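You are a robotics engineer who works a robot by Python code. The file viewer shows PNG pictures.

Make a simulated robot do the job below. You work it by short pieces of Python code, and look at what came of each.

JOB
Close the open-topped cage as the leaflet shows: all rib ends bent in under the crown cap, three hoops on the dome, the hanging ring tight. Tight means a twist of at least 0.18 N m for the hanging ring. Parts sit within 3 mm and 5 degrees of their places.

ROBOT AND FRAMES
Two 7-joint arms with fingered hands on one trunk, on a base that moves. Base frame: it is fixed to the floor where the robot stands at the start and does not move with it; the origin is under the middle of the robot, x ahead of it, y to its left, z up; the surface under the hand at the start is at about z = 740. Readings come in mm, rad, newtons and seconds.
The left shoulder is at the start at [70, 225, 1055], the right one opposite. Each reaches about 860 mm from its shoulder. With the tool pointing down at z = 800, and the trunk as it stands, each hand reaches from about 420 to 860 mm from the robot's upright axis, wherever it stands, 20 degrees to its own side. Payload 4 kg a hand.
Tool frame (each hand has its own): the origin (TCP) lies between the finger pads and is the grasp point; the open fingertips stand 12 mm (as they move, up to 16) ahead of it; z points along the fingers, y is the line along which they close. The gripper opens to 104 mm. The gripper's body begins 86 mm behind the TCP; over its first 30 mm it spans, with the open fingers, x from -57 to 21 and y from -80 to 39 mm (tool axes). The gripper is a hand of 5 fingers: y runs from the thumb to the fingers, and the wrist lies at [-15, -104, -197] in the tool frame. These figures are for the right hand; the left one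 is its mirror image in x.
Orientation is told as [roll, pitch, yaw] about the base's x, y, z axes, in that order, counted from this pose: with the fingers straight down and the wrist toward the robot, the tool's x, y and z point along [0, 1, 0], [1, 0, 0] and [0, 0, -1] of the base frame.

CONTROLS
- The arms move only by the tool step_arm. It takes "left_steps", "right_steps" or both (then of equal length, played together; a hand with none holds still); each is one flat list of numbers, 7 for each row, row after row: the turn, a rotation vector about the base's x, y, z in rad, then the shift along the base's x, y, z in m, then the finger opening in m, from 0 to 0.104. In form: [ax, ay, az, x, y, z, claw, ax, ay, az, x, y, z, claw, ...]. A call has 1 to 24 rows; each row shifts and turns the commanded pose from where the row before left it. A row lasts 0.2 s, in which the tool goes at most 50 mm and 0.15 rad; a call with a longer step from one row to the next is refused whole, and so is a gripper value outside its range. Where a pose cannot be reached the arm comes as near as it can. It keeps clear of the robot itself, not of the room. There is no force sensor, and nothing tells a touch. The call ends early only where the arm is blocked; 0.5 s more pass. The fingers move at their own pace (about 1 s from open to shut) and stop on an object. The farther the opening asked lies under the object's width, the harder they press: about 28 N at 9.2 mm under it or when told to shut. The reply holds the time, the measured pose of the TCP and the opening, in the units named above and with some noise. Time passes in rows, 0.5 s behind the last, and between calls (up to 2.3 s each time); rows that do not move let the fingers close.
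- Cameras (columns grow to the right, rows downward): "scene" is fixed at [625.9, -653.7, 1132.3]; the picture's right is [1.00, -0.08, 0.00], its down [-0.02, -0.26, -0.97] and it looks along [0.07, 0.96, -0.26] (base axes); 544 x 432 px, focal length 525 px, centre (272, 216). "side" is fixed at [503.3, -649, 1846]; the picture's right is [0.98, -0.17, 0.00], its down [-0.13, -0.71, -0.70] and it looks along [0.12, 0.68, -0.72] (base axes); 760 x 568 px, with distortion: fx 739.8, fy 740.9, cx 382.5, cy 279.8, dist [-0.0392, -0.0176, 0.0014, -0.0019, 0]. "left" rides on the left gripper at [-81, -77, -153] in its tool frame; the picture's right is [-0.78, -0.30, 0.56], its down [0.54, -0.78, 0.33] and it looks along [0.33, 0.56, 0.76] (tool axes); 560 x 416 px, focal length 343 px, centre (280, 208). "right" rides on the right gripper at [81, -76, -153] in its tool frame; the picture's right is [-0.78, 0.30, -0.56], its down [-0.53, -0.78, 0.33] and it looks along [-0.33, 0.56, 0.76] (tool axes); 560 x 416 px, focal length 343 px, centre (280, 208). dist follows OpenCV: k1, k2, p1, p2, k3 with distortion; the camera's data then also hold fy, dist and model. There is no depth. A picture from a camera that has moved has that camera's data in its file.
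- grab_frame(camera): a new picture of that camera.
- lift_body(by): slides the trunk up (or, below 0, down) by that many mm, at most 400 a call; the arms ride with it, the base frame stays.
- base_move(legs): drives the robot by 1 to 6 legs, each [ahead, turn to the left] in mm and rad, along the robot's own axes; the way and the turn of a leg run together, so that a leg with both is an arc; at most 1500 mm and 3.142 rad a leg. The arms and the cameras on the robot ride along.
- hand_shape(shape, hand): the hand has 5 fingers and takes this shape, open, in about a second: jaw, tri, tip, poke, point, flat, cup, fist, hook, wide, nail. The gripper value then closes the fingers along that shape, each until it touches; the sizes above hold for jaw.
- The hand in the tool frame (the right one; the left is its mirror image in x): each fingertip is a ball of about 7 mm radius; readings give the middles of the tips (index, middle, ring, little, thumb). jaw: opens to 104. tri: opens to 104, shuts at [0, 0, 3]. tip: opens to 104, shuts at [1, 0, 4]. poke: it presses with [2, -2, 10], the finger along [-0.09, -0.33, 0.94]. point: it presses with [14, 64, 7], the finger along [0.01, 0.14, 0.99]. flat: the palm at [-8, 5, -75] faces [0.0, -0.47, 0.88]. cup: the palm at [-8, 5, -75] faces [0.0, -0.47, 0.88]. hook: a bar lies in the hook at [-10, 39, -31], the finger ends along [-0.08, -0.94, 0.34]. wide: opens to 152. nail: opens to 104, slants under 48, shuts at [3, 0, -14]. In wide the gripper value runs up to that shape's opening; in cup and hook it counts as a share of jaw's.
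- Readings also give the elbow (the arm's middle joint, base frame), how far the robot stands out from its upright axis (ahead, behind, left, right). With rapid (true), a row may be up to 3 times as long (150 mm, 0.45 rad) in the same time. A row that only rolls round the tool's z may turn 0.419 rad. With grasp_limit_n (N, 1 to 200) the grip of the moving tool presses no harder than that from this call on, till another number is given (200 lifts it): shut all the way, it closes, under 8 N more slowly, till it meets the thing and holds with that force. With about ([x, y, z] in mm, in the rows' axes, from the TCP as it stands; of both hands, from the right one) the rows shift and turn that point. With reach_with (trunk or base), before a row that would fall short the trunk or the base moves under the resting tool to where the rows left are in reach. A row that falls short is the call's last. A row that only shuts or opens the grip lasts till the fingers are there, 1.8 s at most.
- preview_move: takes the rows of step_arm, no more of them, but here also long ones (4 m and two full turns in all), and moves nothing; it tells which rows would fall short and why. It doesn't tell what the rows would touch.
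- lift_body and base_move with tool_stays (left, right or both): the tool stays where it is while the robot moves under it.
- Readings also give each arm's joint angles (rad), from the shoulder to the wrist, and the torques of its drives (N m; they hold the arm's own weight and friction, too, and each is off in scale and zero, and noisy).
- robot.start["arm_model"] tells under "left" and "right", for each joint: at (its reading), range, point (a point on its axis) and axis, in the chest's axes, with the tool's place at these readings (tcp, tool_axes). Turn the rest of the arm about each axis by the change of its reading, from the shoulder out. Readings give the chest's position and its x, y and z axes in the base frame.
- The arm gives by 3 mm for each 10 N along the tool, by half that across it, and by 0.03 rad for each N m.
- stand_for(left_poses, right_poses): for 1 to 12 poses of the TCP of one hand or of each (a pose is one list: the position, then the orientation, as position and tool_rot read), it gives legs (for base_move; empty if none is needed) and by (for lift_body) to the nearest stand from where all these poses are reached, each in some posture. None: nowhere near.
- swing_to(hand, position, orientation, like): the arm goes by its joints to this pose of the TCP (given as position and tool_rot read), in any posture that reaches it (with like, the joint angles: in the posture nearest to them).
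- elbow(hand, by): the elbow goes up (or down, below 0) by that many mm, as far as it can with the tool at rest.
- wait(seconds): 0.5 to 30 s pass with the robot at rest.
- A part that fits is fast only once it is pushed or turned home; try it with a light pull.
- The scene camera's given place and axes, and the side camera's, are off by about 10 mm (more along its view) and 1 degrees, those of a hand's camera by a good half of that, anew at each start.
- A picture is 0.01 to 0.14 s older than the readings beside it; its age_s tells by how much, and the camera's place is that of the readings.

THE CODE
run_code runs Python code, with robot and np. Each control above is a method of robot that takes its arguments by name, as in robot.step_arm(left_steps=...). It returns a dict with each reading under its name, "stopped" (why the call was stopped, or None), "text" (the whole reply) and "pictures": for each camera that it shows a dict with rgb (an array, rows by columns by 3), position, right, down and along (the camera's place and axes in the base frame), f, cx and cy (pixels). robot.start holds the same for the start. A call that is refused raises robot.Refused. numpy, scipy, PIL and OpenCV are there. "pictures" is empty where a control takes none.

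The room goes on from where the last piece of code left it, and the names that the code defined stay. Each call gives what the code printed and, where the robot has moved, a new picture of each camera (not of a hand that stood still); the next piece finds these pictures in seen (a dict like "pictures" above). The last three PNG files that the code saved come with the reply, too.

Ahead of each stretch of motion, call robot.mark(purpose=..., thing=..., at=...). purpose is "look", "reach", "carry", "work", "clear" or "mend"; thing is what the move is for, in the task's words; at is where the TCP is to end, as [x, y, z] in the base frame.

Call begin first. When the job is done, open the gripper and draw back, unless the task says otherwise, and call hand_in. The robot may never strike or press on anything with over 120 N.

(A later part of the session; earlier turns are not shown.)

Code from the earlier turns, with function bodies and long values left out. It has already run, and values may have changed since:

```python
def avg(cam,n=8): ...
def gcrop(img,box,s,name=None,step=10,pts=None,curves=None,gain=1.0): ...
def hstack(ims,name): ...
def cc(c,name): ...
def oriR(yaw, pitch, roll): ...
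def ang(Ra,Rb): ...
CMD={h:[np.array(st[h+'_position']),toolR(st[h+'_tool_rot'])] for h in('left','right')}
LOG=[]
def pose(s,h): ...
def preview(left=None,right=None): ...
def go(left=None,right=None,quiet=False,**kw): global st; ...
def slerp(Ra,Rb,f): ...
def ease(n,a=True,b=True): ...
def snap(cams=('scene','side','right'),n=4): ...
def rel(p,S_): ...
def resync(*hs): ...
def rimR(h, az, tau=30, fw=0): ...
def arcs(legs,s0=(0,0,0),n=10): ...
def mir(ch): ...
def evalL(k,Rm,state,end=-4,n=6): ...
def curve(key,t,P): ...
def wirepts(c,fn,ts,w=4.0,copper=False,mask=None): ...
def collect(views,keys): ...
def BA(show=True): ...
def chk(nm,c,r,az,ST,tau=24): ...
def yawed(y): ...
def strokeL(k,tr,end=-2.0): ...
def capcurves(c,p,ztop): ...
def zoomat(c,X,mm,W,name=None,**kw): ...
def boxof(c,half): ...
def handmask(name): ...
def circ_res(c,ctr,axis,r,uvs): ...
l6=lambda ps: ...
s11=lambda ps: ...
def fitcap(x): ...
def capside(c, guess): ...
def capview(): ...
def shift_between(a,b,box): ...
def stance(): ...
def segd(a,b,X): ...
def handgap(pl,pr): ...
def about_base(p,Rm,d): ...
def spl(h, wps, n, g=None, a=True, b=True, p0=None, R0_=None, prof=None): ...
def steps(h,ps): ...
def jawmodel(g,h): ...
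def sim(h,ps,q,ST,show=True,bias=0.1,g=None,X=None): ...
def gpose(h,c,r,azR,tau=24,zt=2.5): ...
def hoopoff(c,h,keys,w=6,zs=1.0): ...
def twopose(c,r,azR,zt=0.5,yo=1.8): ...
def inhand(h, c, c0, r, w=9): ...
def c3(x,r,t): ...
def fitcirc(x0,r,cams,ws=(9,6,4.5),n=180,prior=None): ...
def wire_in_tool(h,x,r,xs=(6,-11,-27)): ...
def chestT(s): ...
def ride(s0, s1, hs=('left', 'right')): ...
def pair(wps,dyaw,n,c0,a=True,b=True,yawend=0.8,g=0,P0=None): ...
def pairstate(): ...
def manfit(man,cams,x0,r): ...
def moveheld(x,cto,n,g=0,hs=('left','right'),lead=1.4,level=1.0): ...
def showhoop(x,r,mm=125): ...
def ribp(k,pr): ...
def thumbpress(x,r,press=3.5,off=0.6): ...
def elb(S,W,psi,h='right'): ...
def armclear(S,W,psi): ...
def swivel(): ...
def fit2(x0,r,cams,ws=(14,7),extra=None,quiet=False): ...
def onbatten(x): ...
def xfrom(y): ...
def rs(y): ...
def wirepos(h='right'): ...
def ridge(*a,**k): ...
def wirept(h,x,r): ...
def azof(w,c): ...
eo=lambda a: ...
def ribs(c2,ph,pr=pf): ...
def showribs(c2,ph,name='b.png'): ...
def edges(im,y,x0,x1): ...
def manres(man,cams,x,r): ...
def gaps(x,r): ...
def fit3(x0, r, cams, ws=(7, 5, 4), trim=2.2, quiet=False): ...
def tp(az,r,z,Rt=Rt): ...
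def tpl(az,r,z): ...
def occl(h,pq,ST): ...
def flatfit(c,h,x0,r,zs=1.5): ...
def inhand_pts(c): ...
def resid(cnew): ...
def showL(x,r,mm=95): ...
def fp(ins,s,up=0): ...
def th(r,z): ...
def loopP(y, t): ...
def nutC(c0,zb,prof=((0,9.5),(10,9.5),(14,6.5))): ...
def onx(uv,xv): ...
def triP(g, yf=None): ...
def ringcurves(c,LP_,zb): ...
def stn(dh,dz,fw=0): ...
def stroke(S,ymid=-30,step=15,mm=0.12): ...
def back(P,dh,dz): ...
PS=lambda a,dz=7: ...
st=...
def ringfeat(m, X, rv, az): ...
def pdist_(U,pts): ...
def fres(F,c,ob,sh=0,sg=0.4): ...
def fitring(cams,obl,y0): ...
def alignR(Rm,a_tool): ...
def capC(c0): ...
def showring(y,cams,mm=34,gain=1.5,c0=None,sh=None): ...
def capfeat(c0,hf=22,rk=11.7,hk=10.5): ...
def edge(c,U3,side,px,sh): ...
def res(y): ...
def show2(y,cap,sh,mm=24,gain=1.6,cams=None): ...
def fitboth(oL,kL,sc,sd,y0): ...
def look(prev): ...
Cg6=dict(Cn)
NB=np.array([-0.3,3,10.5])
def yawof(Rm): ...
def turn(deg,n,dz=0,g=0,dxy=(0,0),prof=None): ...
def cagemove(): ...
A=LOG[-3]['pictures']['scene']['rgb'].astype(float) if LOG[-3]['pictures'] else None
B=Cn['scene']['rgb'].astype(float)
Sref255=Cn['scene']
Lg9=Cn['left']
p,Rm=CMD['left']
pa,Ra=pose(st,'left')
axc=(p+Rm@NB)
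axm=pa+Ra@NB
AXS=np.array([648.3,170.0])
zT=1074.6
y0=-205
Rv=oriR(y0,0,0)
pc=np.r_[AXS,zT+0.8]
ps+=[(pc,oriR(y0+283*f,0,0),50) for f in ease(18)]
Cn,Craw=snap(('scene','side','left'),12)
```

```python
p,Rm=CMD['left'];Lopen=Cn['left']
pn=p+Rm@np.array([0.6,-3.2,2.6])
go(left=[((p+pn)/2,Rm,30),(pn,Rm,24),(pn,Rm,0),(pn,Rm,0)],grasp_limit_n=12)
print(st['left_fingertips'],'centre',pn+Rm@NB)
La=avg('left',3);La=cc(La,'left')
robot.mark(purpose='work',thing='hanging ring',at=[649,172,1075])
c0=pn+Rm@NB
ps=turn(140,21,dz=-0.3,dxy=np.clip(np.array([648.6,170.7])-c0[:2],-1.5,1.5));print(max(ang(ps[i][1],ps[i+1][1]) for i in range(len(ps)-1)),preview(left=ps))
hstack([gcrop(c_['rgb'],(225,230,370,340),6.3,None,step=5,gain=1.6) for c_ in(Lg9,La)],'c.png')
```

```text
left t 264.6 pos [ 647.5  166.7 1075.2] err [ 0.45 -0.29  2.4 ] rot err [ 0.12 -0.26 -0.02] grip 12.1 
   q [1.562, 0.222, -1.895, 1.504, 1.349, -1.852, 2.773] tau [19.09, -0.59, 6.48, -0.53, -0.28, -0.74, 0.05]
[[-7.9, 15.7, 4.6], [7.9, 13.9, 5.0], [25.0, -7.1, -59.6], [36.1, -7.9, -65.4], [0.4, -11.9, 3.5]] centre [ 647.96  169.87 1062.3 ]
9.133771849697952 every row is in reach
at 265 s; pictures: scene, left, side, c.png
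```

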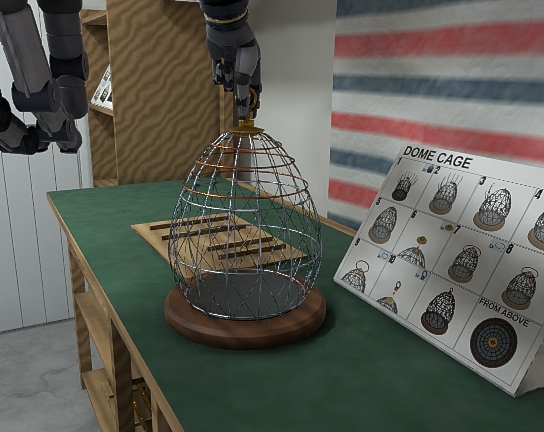

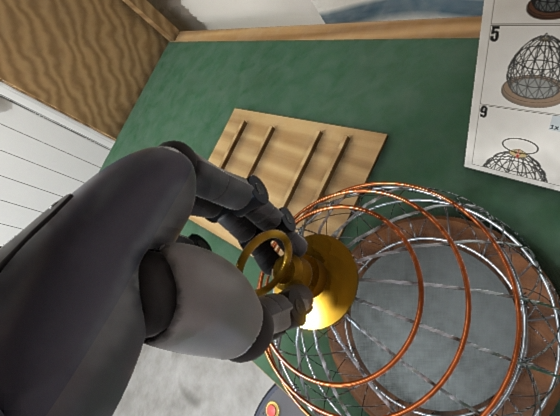

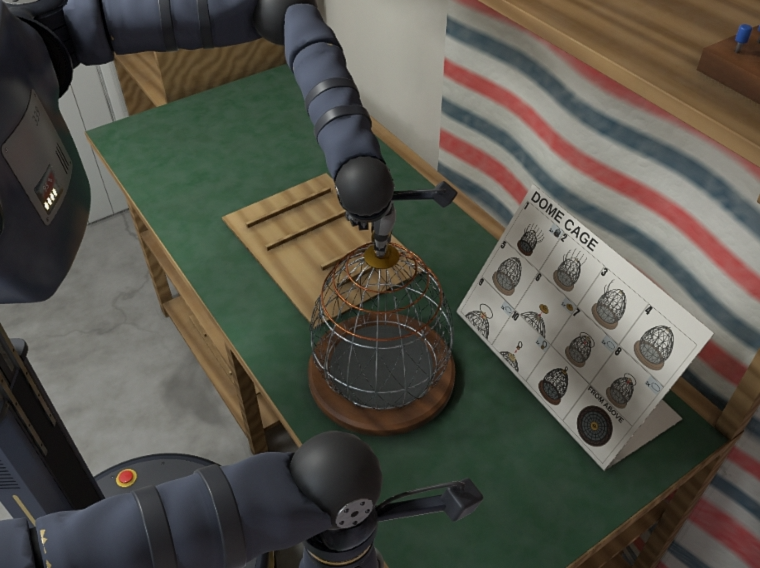

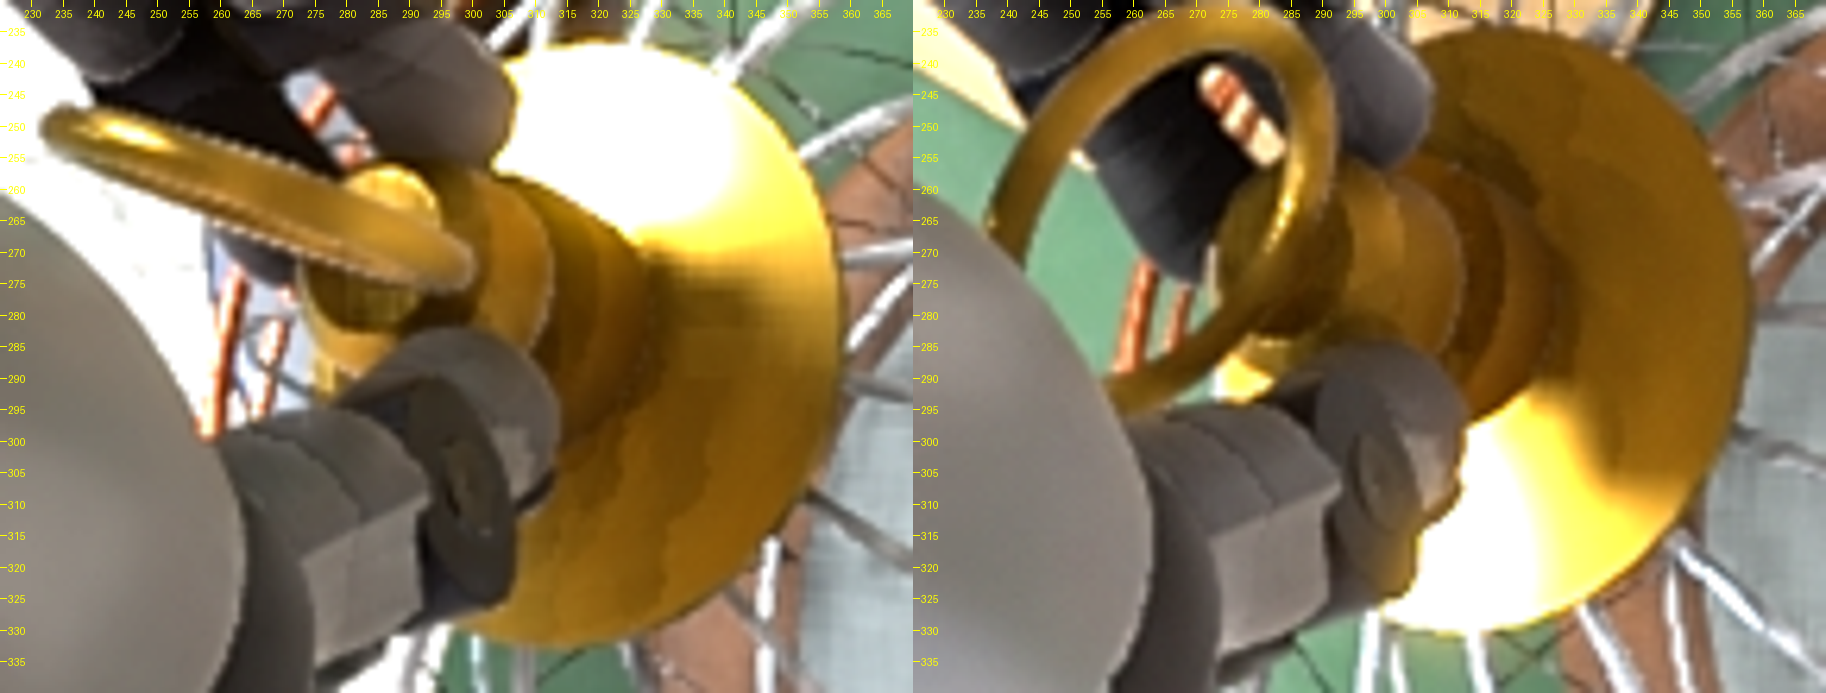

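```python
ps=turn(140,23,dz=-0.3,dxy=np.array([648.6,170.7])-c0[:2])
go(left=ps)
print(st['left_fingertips'],yawof(CMD['left'][1]))
Cn,Craw=snap(('scene','side','left'),12)
print(cagemove());look(La);HIST=[(395,dict(Cn))]
```

```text
left t 269.7 pos [ 647.7  172.6 1075.1] err [ 0.24 -0.89  2.6 ] rot err [-0.25 -0.13  0.06] grip 10.5 
   q [1.744, 0.75, -2.145, 1.845, 1.435, -0.452, 0.206] tau [17.97, -1.56, 7.5, -0.37, 0.06, 1.23, 0.03]
[[-8.5, 13.6, 3.7], [8.8, 12.7, 4.5], [25.5, -4.5, -65.2], [37.0, -5.2, -69.7], [0.4, -11.9, 3.5]] -62.0
[array([-0.02,  0.02], dtype=float32), array([ 0.01, -0.01], dtype=float32), array([-0.01, -0.01], dtype=float32)]
at 270 s; pictures: scene, left, side, a.png, b.png
```

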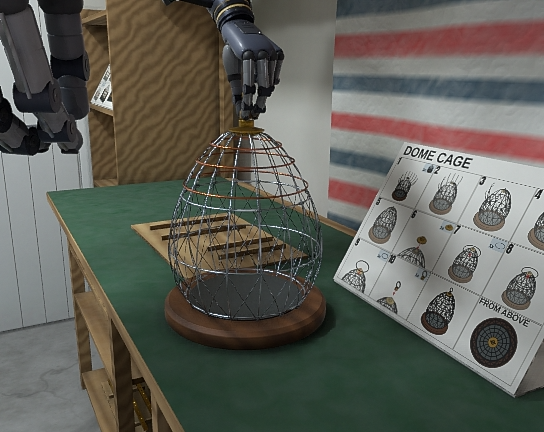

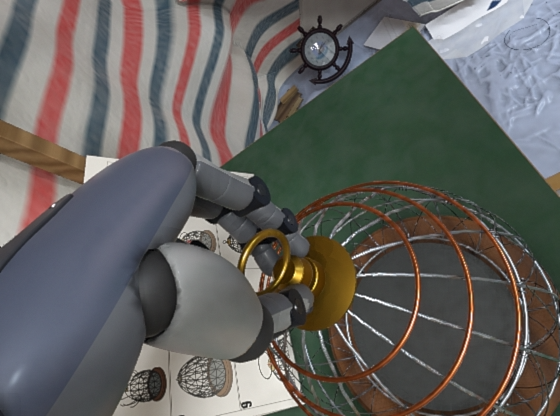

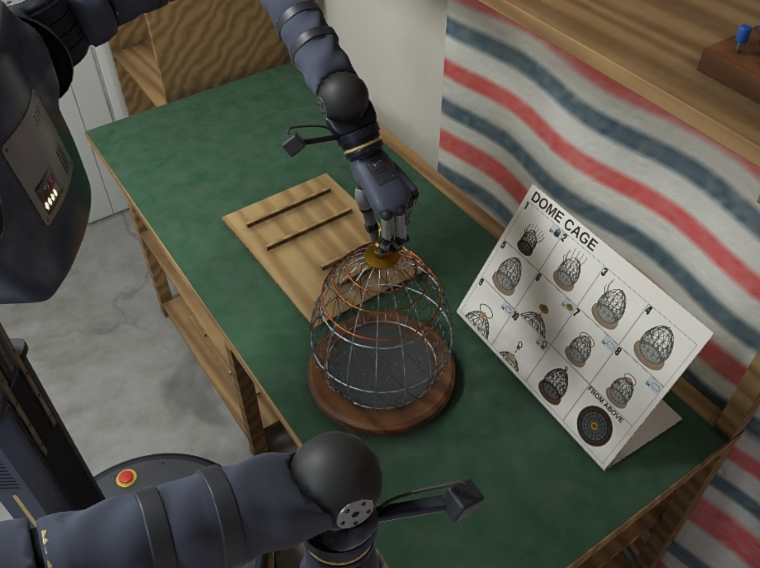

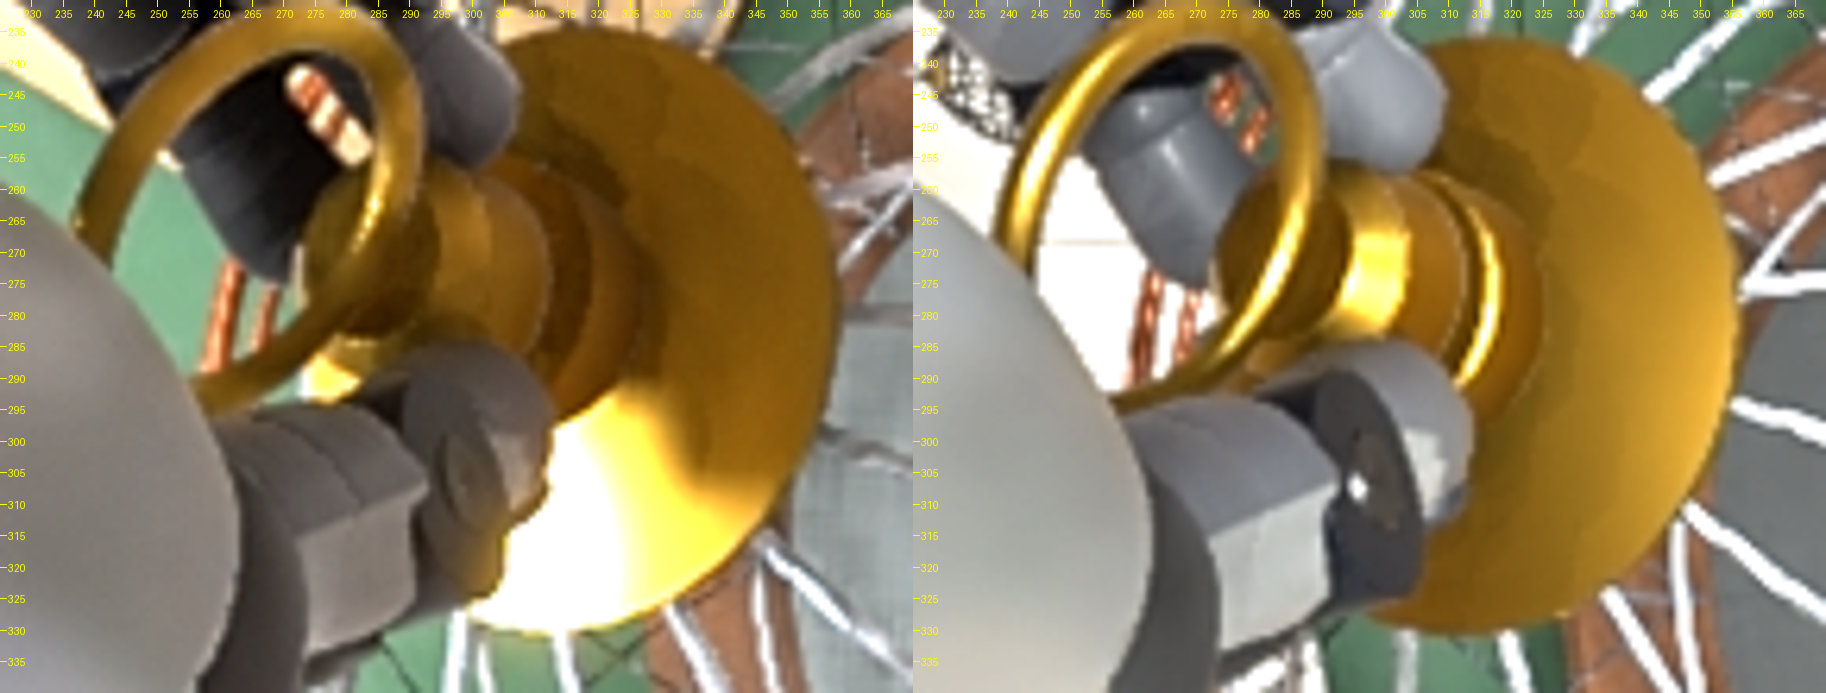

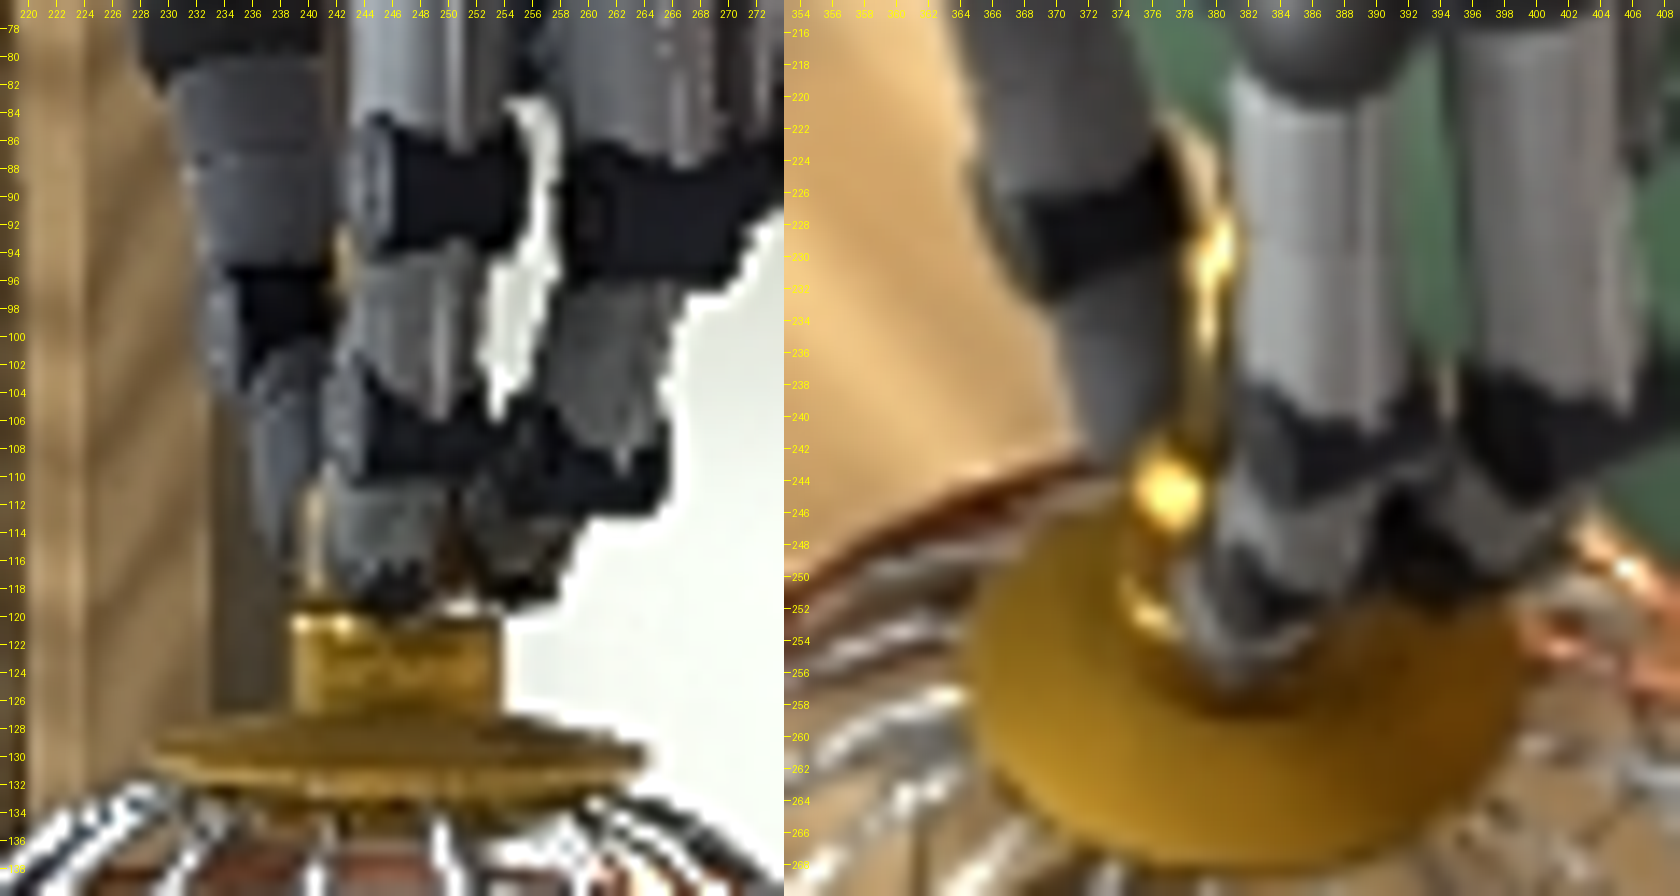

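```python
Lp=Cn['left']
ps=turn(143,23,dz=-0.2,dxy=(0,-0.3));print(preview(left=ps))
go(left=ps)
print(st['left_fingertips'],yawof(CMD['left'][1]))
Cn,Craw=snap(('scene','side','left'),12)
print(cagemove());look(Lp);HIST+=[(538,dict(Cn))]
```

```text
every row is in reach
left t 274.6 pos [ 650.3  168.  1073.9] err [-0.89 -0.86  1.6 ] rot err [0.12 0.26 0.04] grip 10.3 
   q [1.503, 0.161, -1.848, 0.951, 1.981, -1.88, -2.662] tau [22.51, -0.46, 5.6, -1.47, 0.13, -1.11, 0.02]
[[-8.9, 14.5, 3.8], [8.8, 13.9, 4.0], [25.5, -4.5, -65.2], [37.0, -5.2, -69.7], [0.4, -11.9, 3.5]] 155.0
[array([-0.01,  0.  ], dtype=float32), array([ 0.01, -0.01], dtype=float32), array([-0.,  0.], dtype=float32)]
at 275 s; pictures: scene, left, side, a.png, b.png
```

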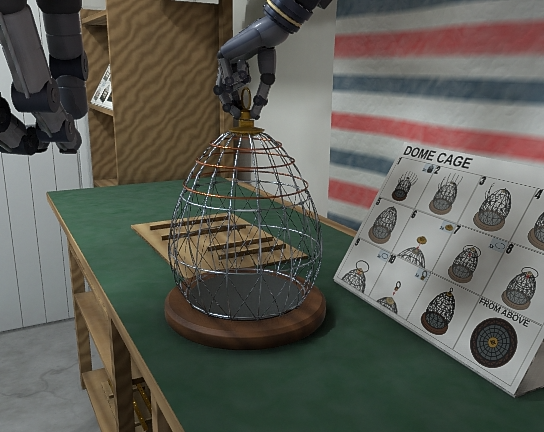

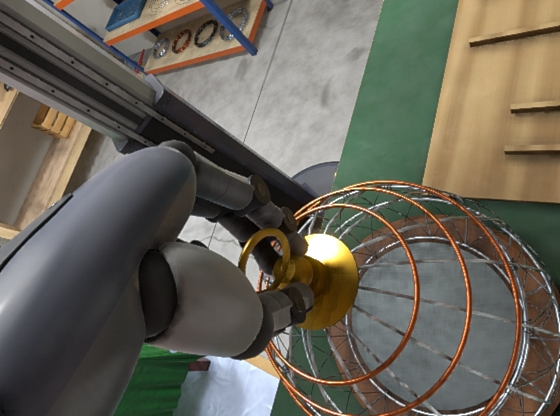

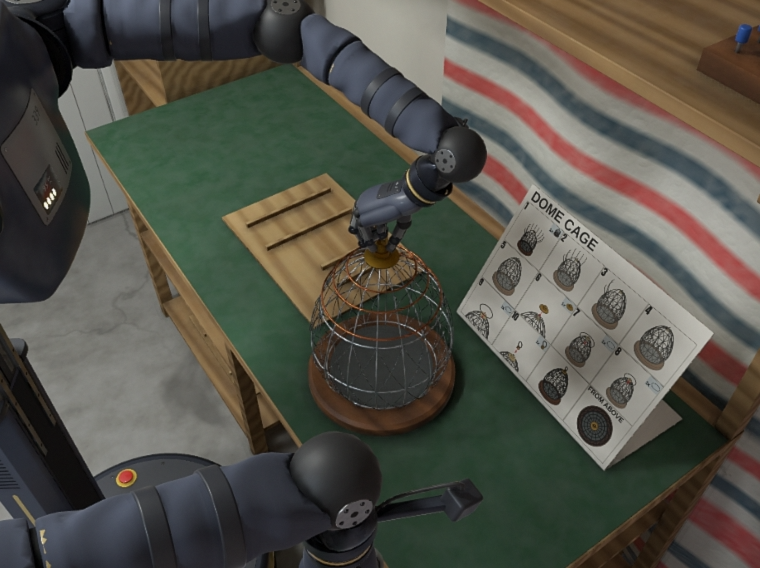

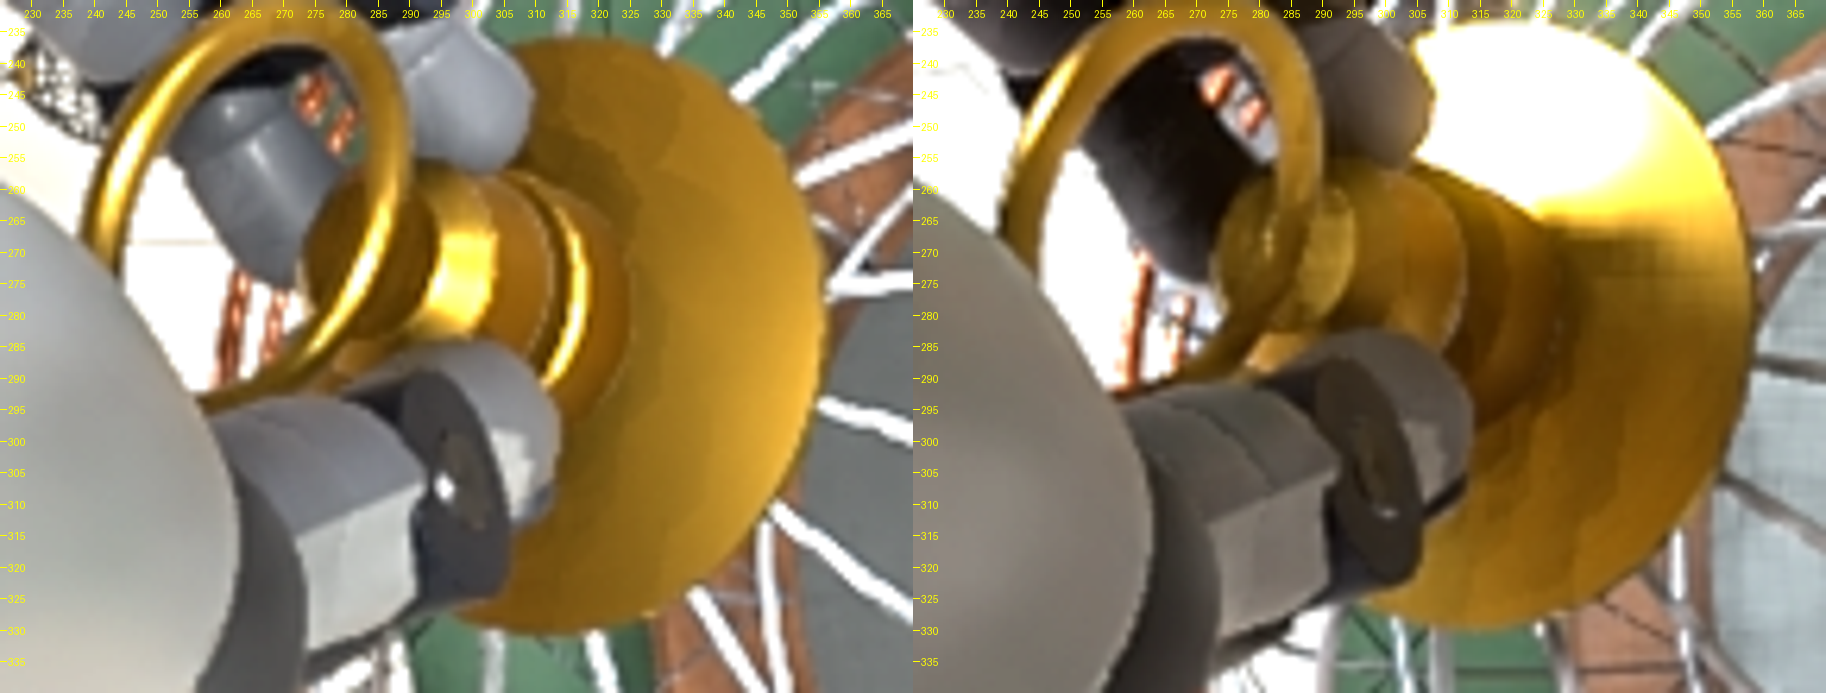

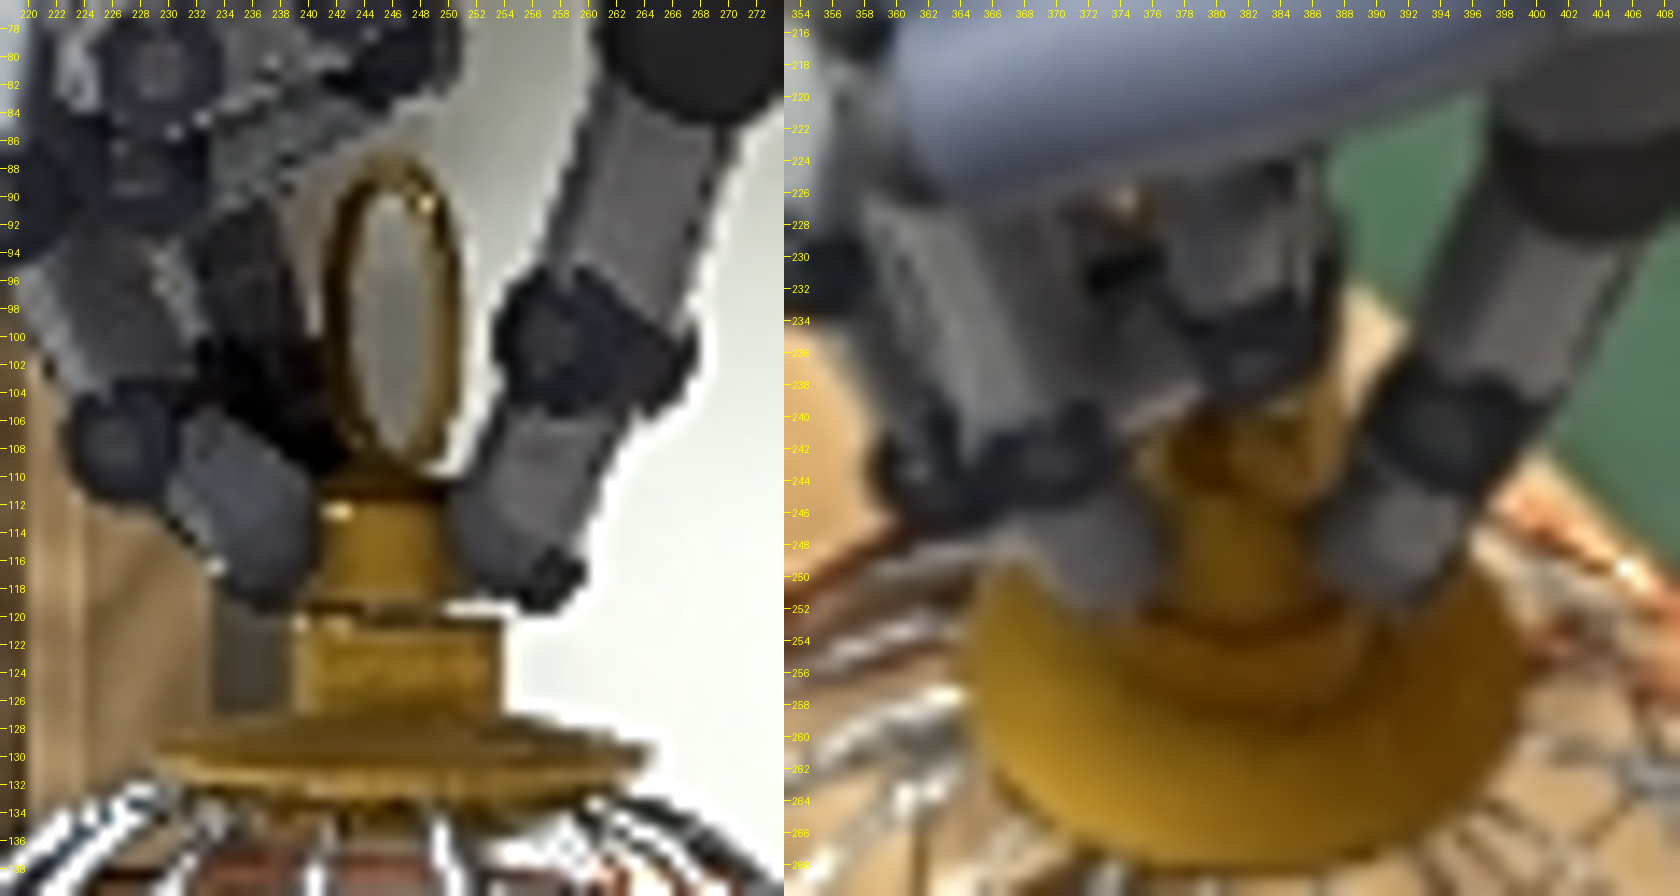

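```python
for nm,I in(('255',Sref255['rgb'].astype(float)),('538',Cn['scene']['rgb'].astype(float))):
    print(nm,'crease R',I[109:115,244:249,0].mean(1).round(),' gap B',I[116:122,251:253,2].mean(1).round(),' bottom R',I[116:122,245:248,0].mean(1).round(), 'top',I[85:92,245:247,2].mean(1).round())
hstack([gcrop(I,(232,104,262,126),30,None,step=1,gain=1.6) for I in(Sref255['rgb'],Cn['scene']['rgb'])],'a.png')
```

```text
255 crease R [29. 30. 32. 93. 85. 86.]  gap B [ 26.  33. 156. 151.  21.  27.]  bottom R [85. 83. 76. 44. 42. 86.] top [55. 26. 16.  4. 74. 66. 63.]
538 crease R [43. 32. 32. 70. 83. 84.]  gap B [ 32.  26.  51. 134.  22.  25.]  bottom R [85. 87. 88. 56. 45. 91.] top [77. 64. 42. 34. 38. 91. 83.]
at 275 s; pictures: a.png
```

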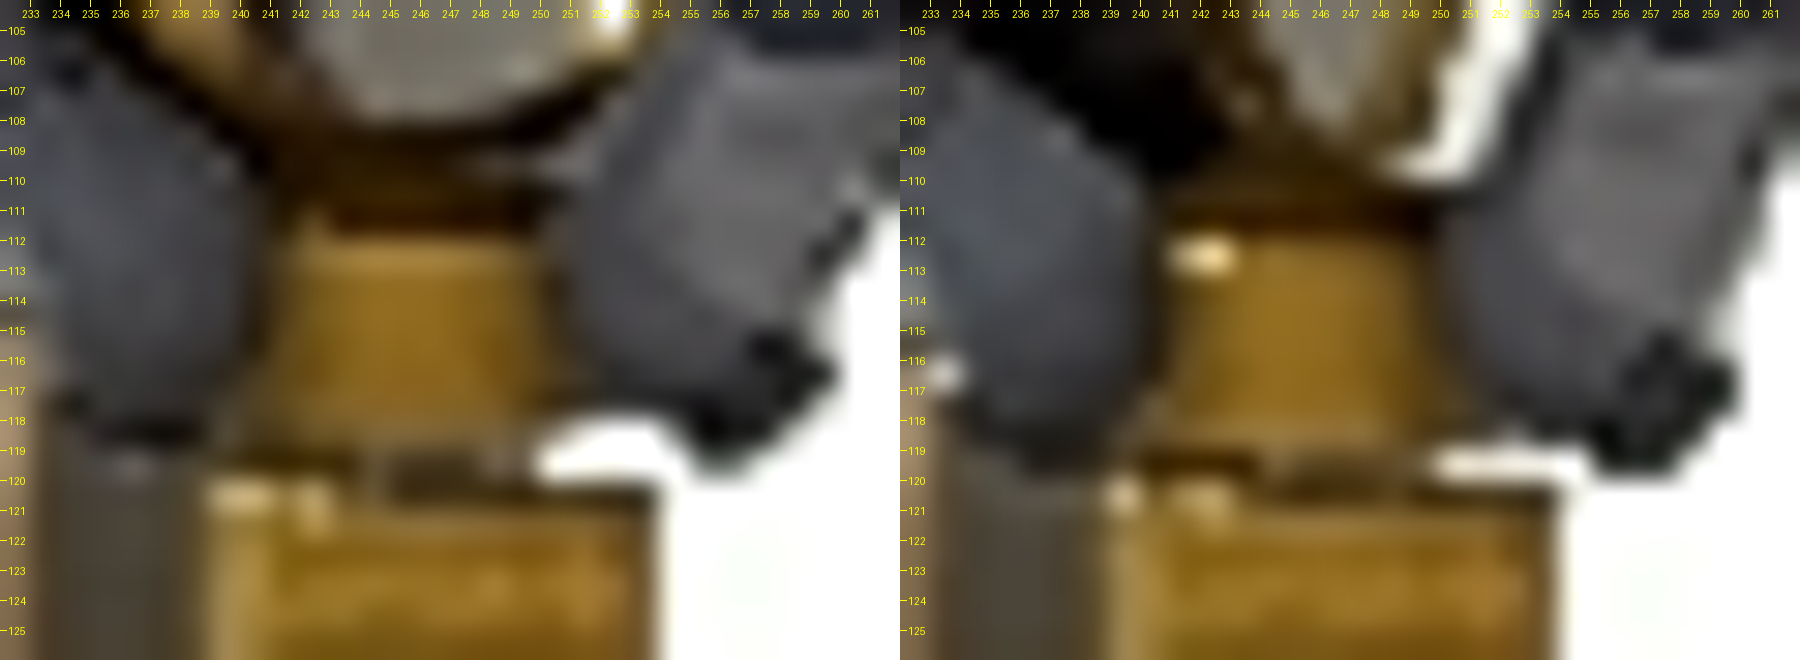

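```python
def regrip(Y,zc,c0=(648.1,169.9),lim=12,nroll=17):
    p,Rm=CMD['left'];y0=yawof(Rm);y0=y0-360 if y0>100 else y0
    pc=np.r_[648.6,170.2,zc+1.5];Rv=oriR(y0,0,0);R1=oriR(Y,0,0);pn=np.r_[np.array(c0)-(R1@NB)[:2],zc]
    ps=[(p+[0,0,0.5],Rm,50),(pc,Rv,50)]+[(pc,oriR(y0+(Y-y0)*f,0,0),50) for f in ease(nroll)]
    ps+=[((pc+pn)/2,R1,32),(pn,R1,24),(pn,R1,0),(pn,R1,0)]
    r=preview(left=ps);print(r,max(ang(ps[i][1],ps[i+1][1]) for i in range(len(ps)-1)))
    assert r.startswith('every')
    robot.mark(purpose='reach',thing='hanging ring',at=(pn+[0,0,2]).round(1).tolist())
    go(left=ps,grasp_limit_n=lim)
regrip(62,1072.5)
print(st['left_fingertips'])
Lp=Cn['left']
Cn,Craw=snap(('scene','side','left'),6)
print(cagemove());look(Lp)
```

```text
every row is in reach 21.510232608385465
left t 282.5 pos [ 646.2  165.9 1073. ] err [-0.23 -1.49  0.5 ] rot err [ 0.29 -0.55 -0.35] grip 13.0 
   q [1.504, 0.29, -1.831, 1.641, 1.133, -1.852, 2.573] tau [17.92, -1.67, 7.46, 0.78, -0.06, -0.55, 0.0]
[[-9.8, 13.8, 4.0], [9.2, 14.9, 4.0], [24.9, -6.4, -62.7], [35.6, -7.3, -69.5], [0.8, -12.2, 2.3]]
[array([-0.02,  0.02], dtype=float32), array([ 0.01, -0.01], dtype=float32), array([-0., -0.], dtype=float32)]
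at 283 s; pictures: scene, left, side, a.png, b.png
```

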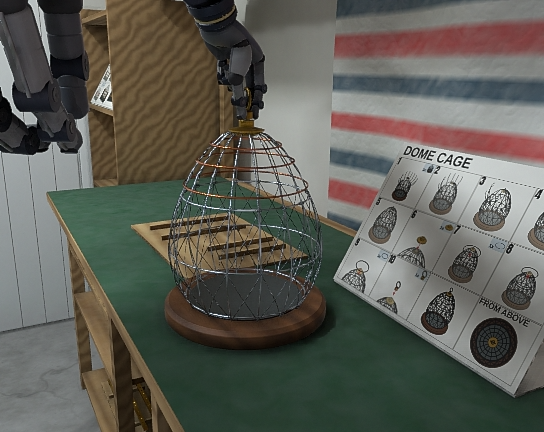

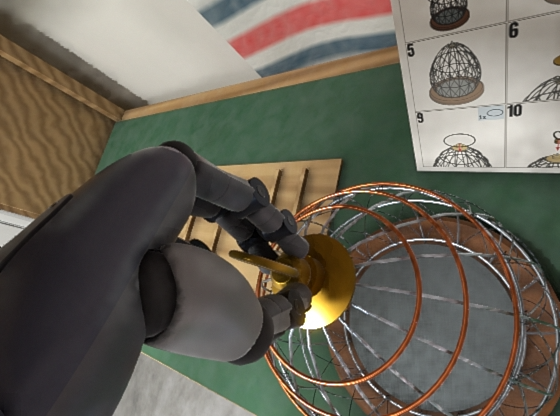

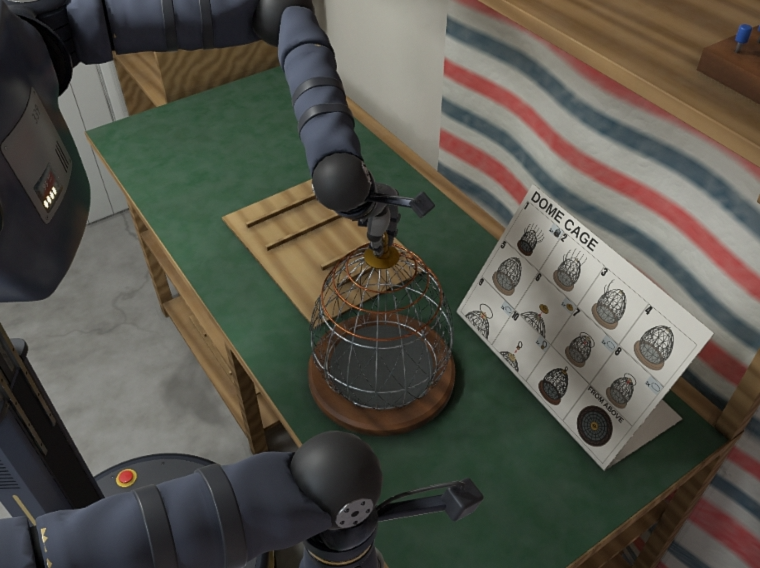

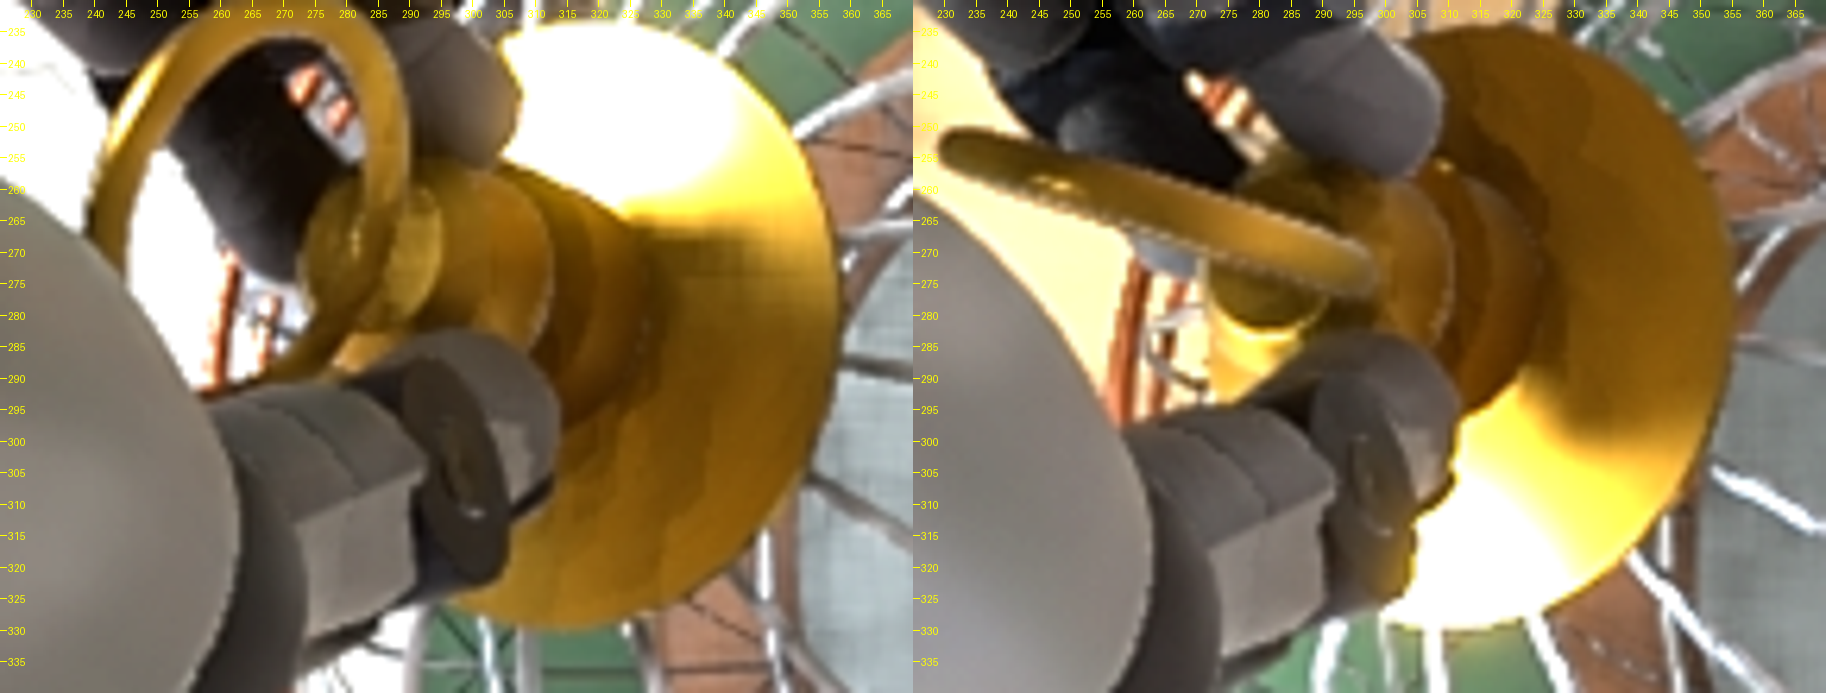

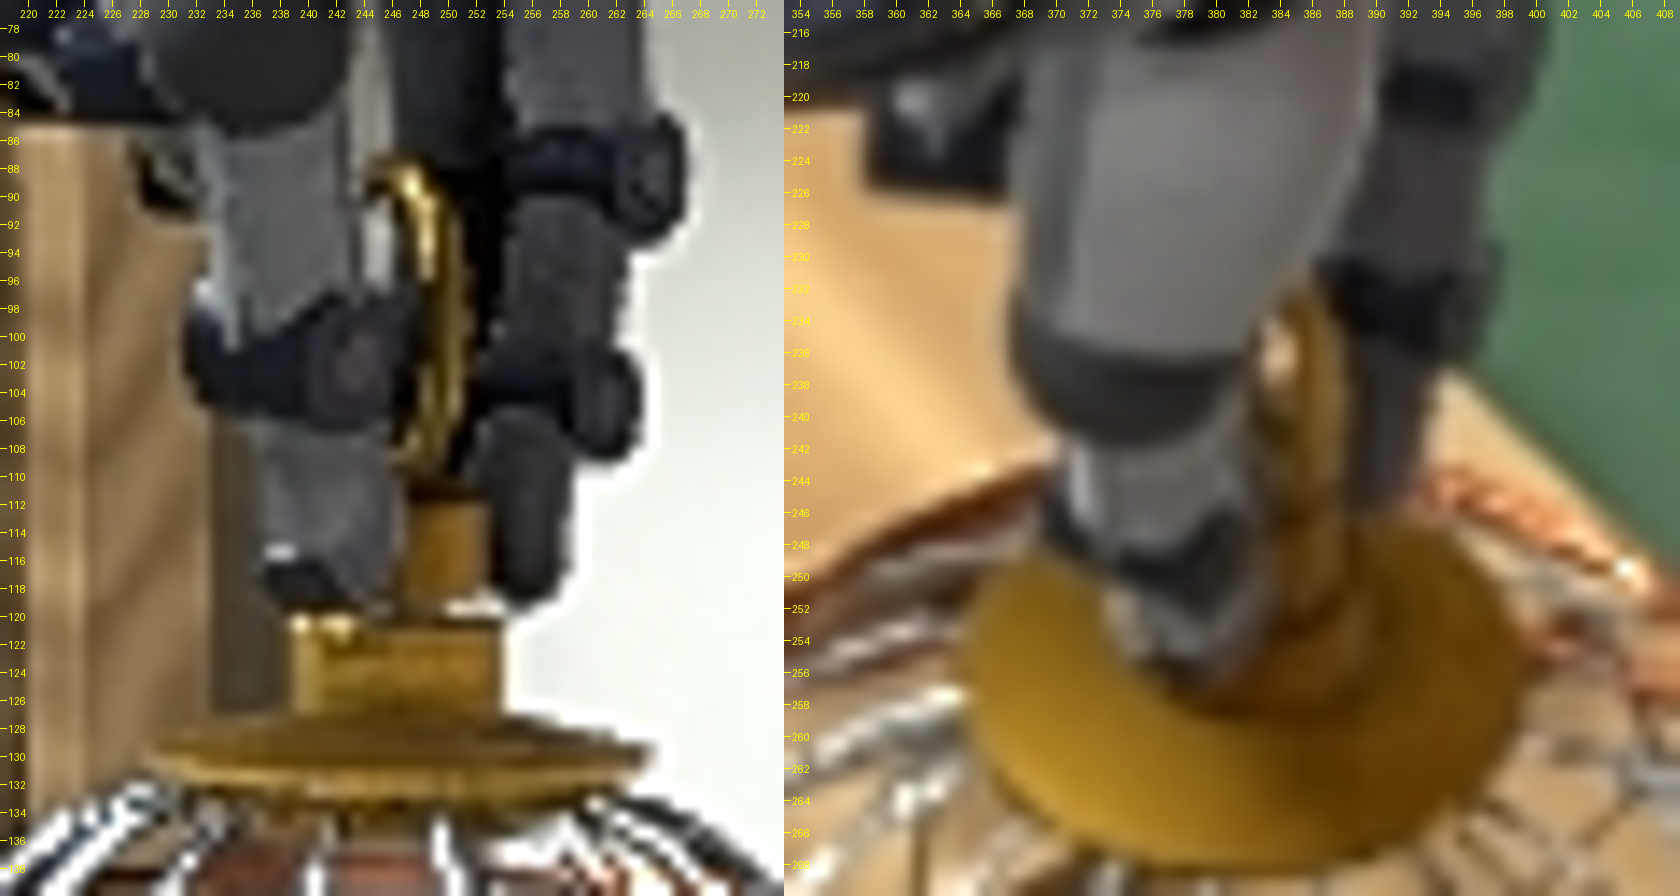

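```python
robot.mark(purpose='work',thing='hanging ring',at=[649,172,1074])
Lp=Cn['left'];c0=CMD['left'][0]+CMD['left'][1]@NB
ps=turn(133,22,dz=0,dxy=np.array([648.6,170.7])-c0[:2]);print(preview(left=ps))
go(left=ps)
print(st['left_fingertips'],yawof(CMD['left'][1]))
Cn,Craw=snap(('scene','side','left'),8)
print(cagemove());look(Lp);HIST+=[(671,dict(Cn))]
```

```text
every row is in reach
left t 287.3 pos [ 647.8  173.3 1075. ] err [-0.11 -0.33  2.5 ] rot err [-0.69  0.25 -0.11] grip 11.8 
   q [1.691, 0.757, -2.084, 1.777, 1.745, -0.487, -0.246] tau [17.4, -1.19, 8.2, 0.42, 0.31, 1.07, 0.09]
[[-9.8, 13.8, 4.0], [9.2, 14.9, 4.0], [24.7, -4.1, -66.1], [37.1, -6.6, -70.2], [0.0, -11.9, 3.4]] -71.00000000000001
[array([-0.02,  0.04], dtype=float32), array([ 0.03, -0.  ], dtype=float32), array([-0.01, -0.01], dtype=float32)]
at 287 s; pictures: scene, left, side, a.png, b.png
```

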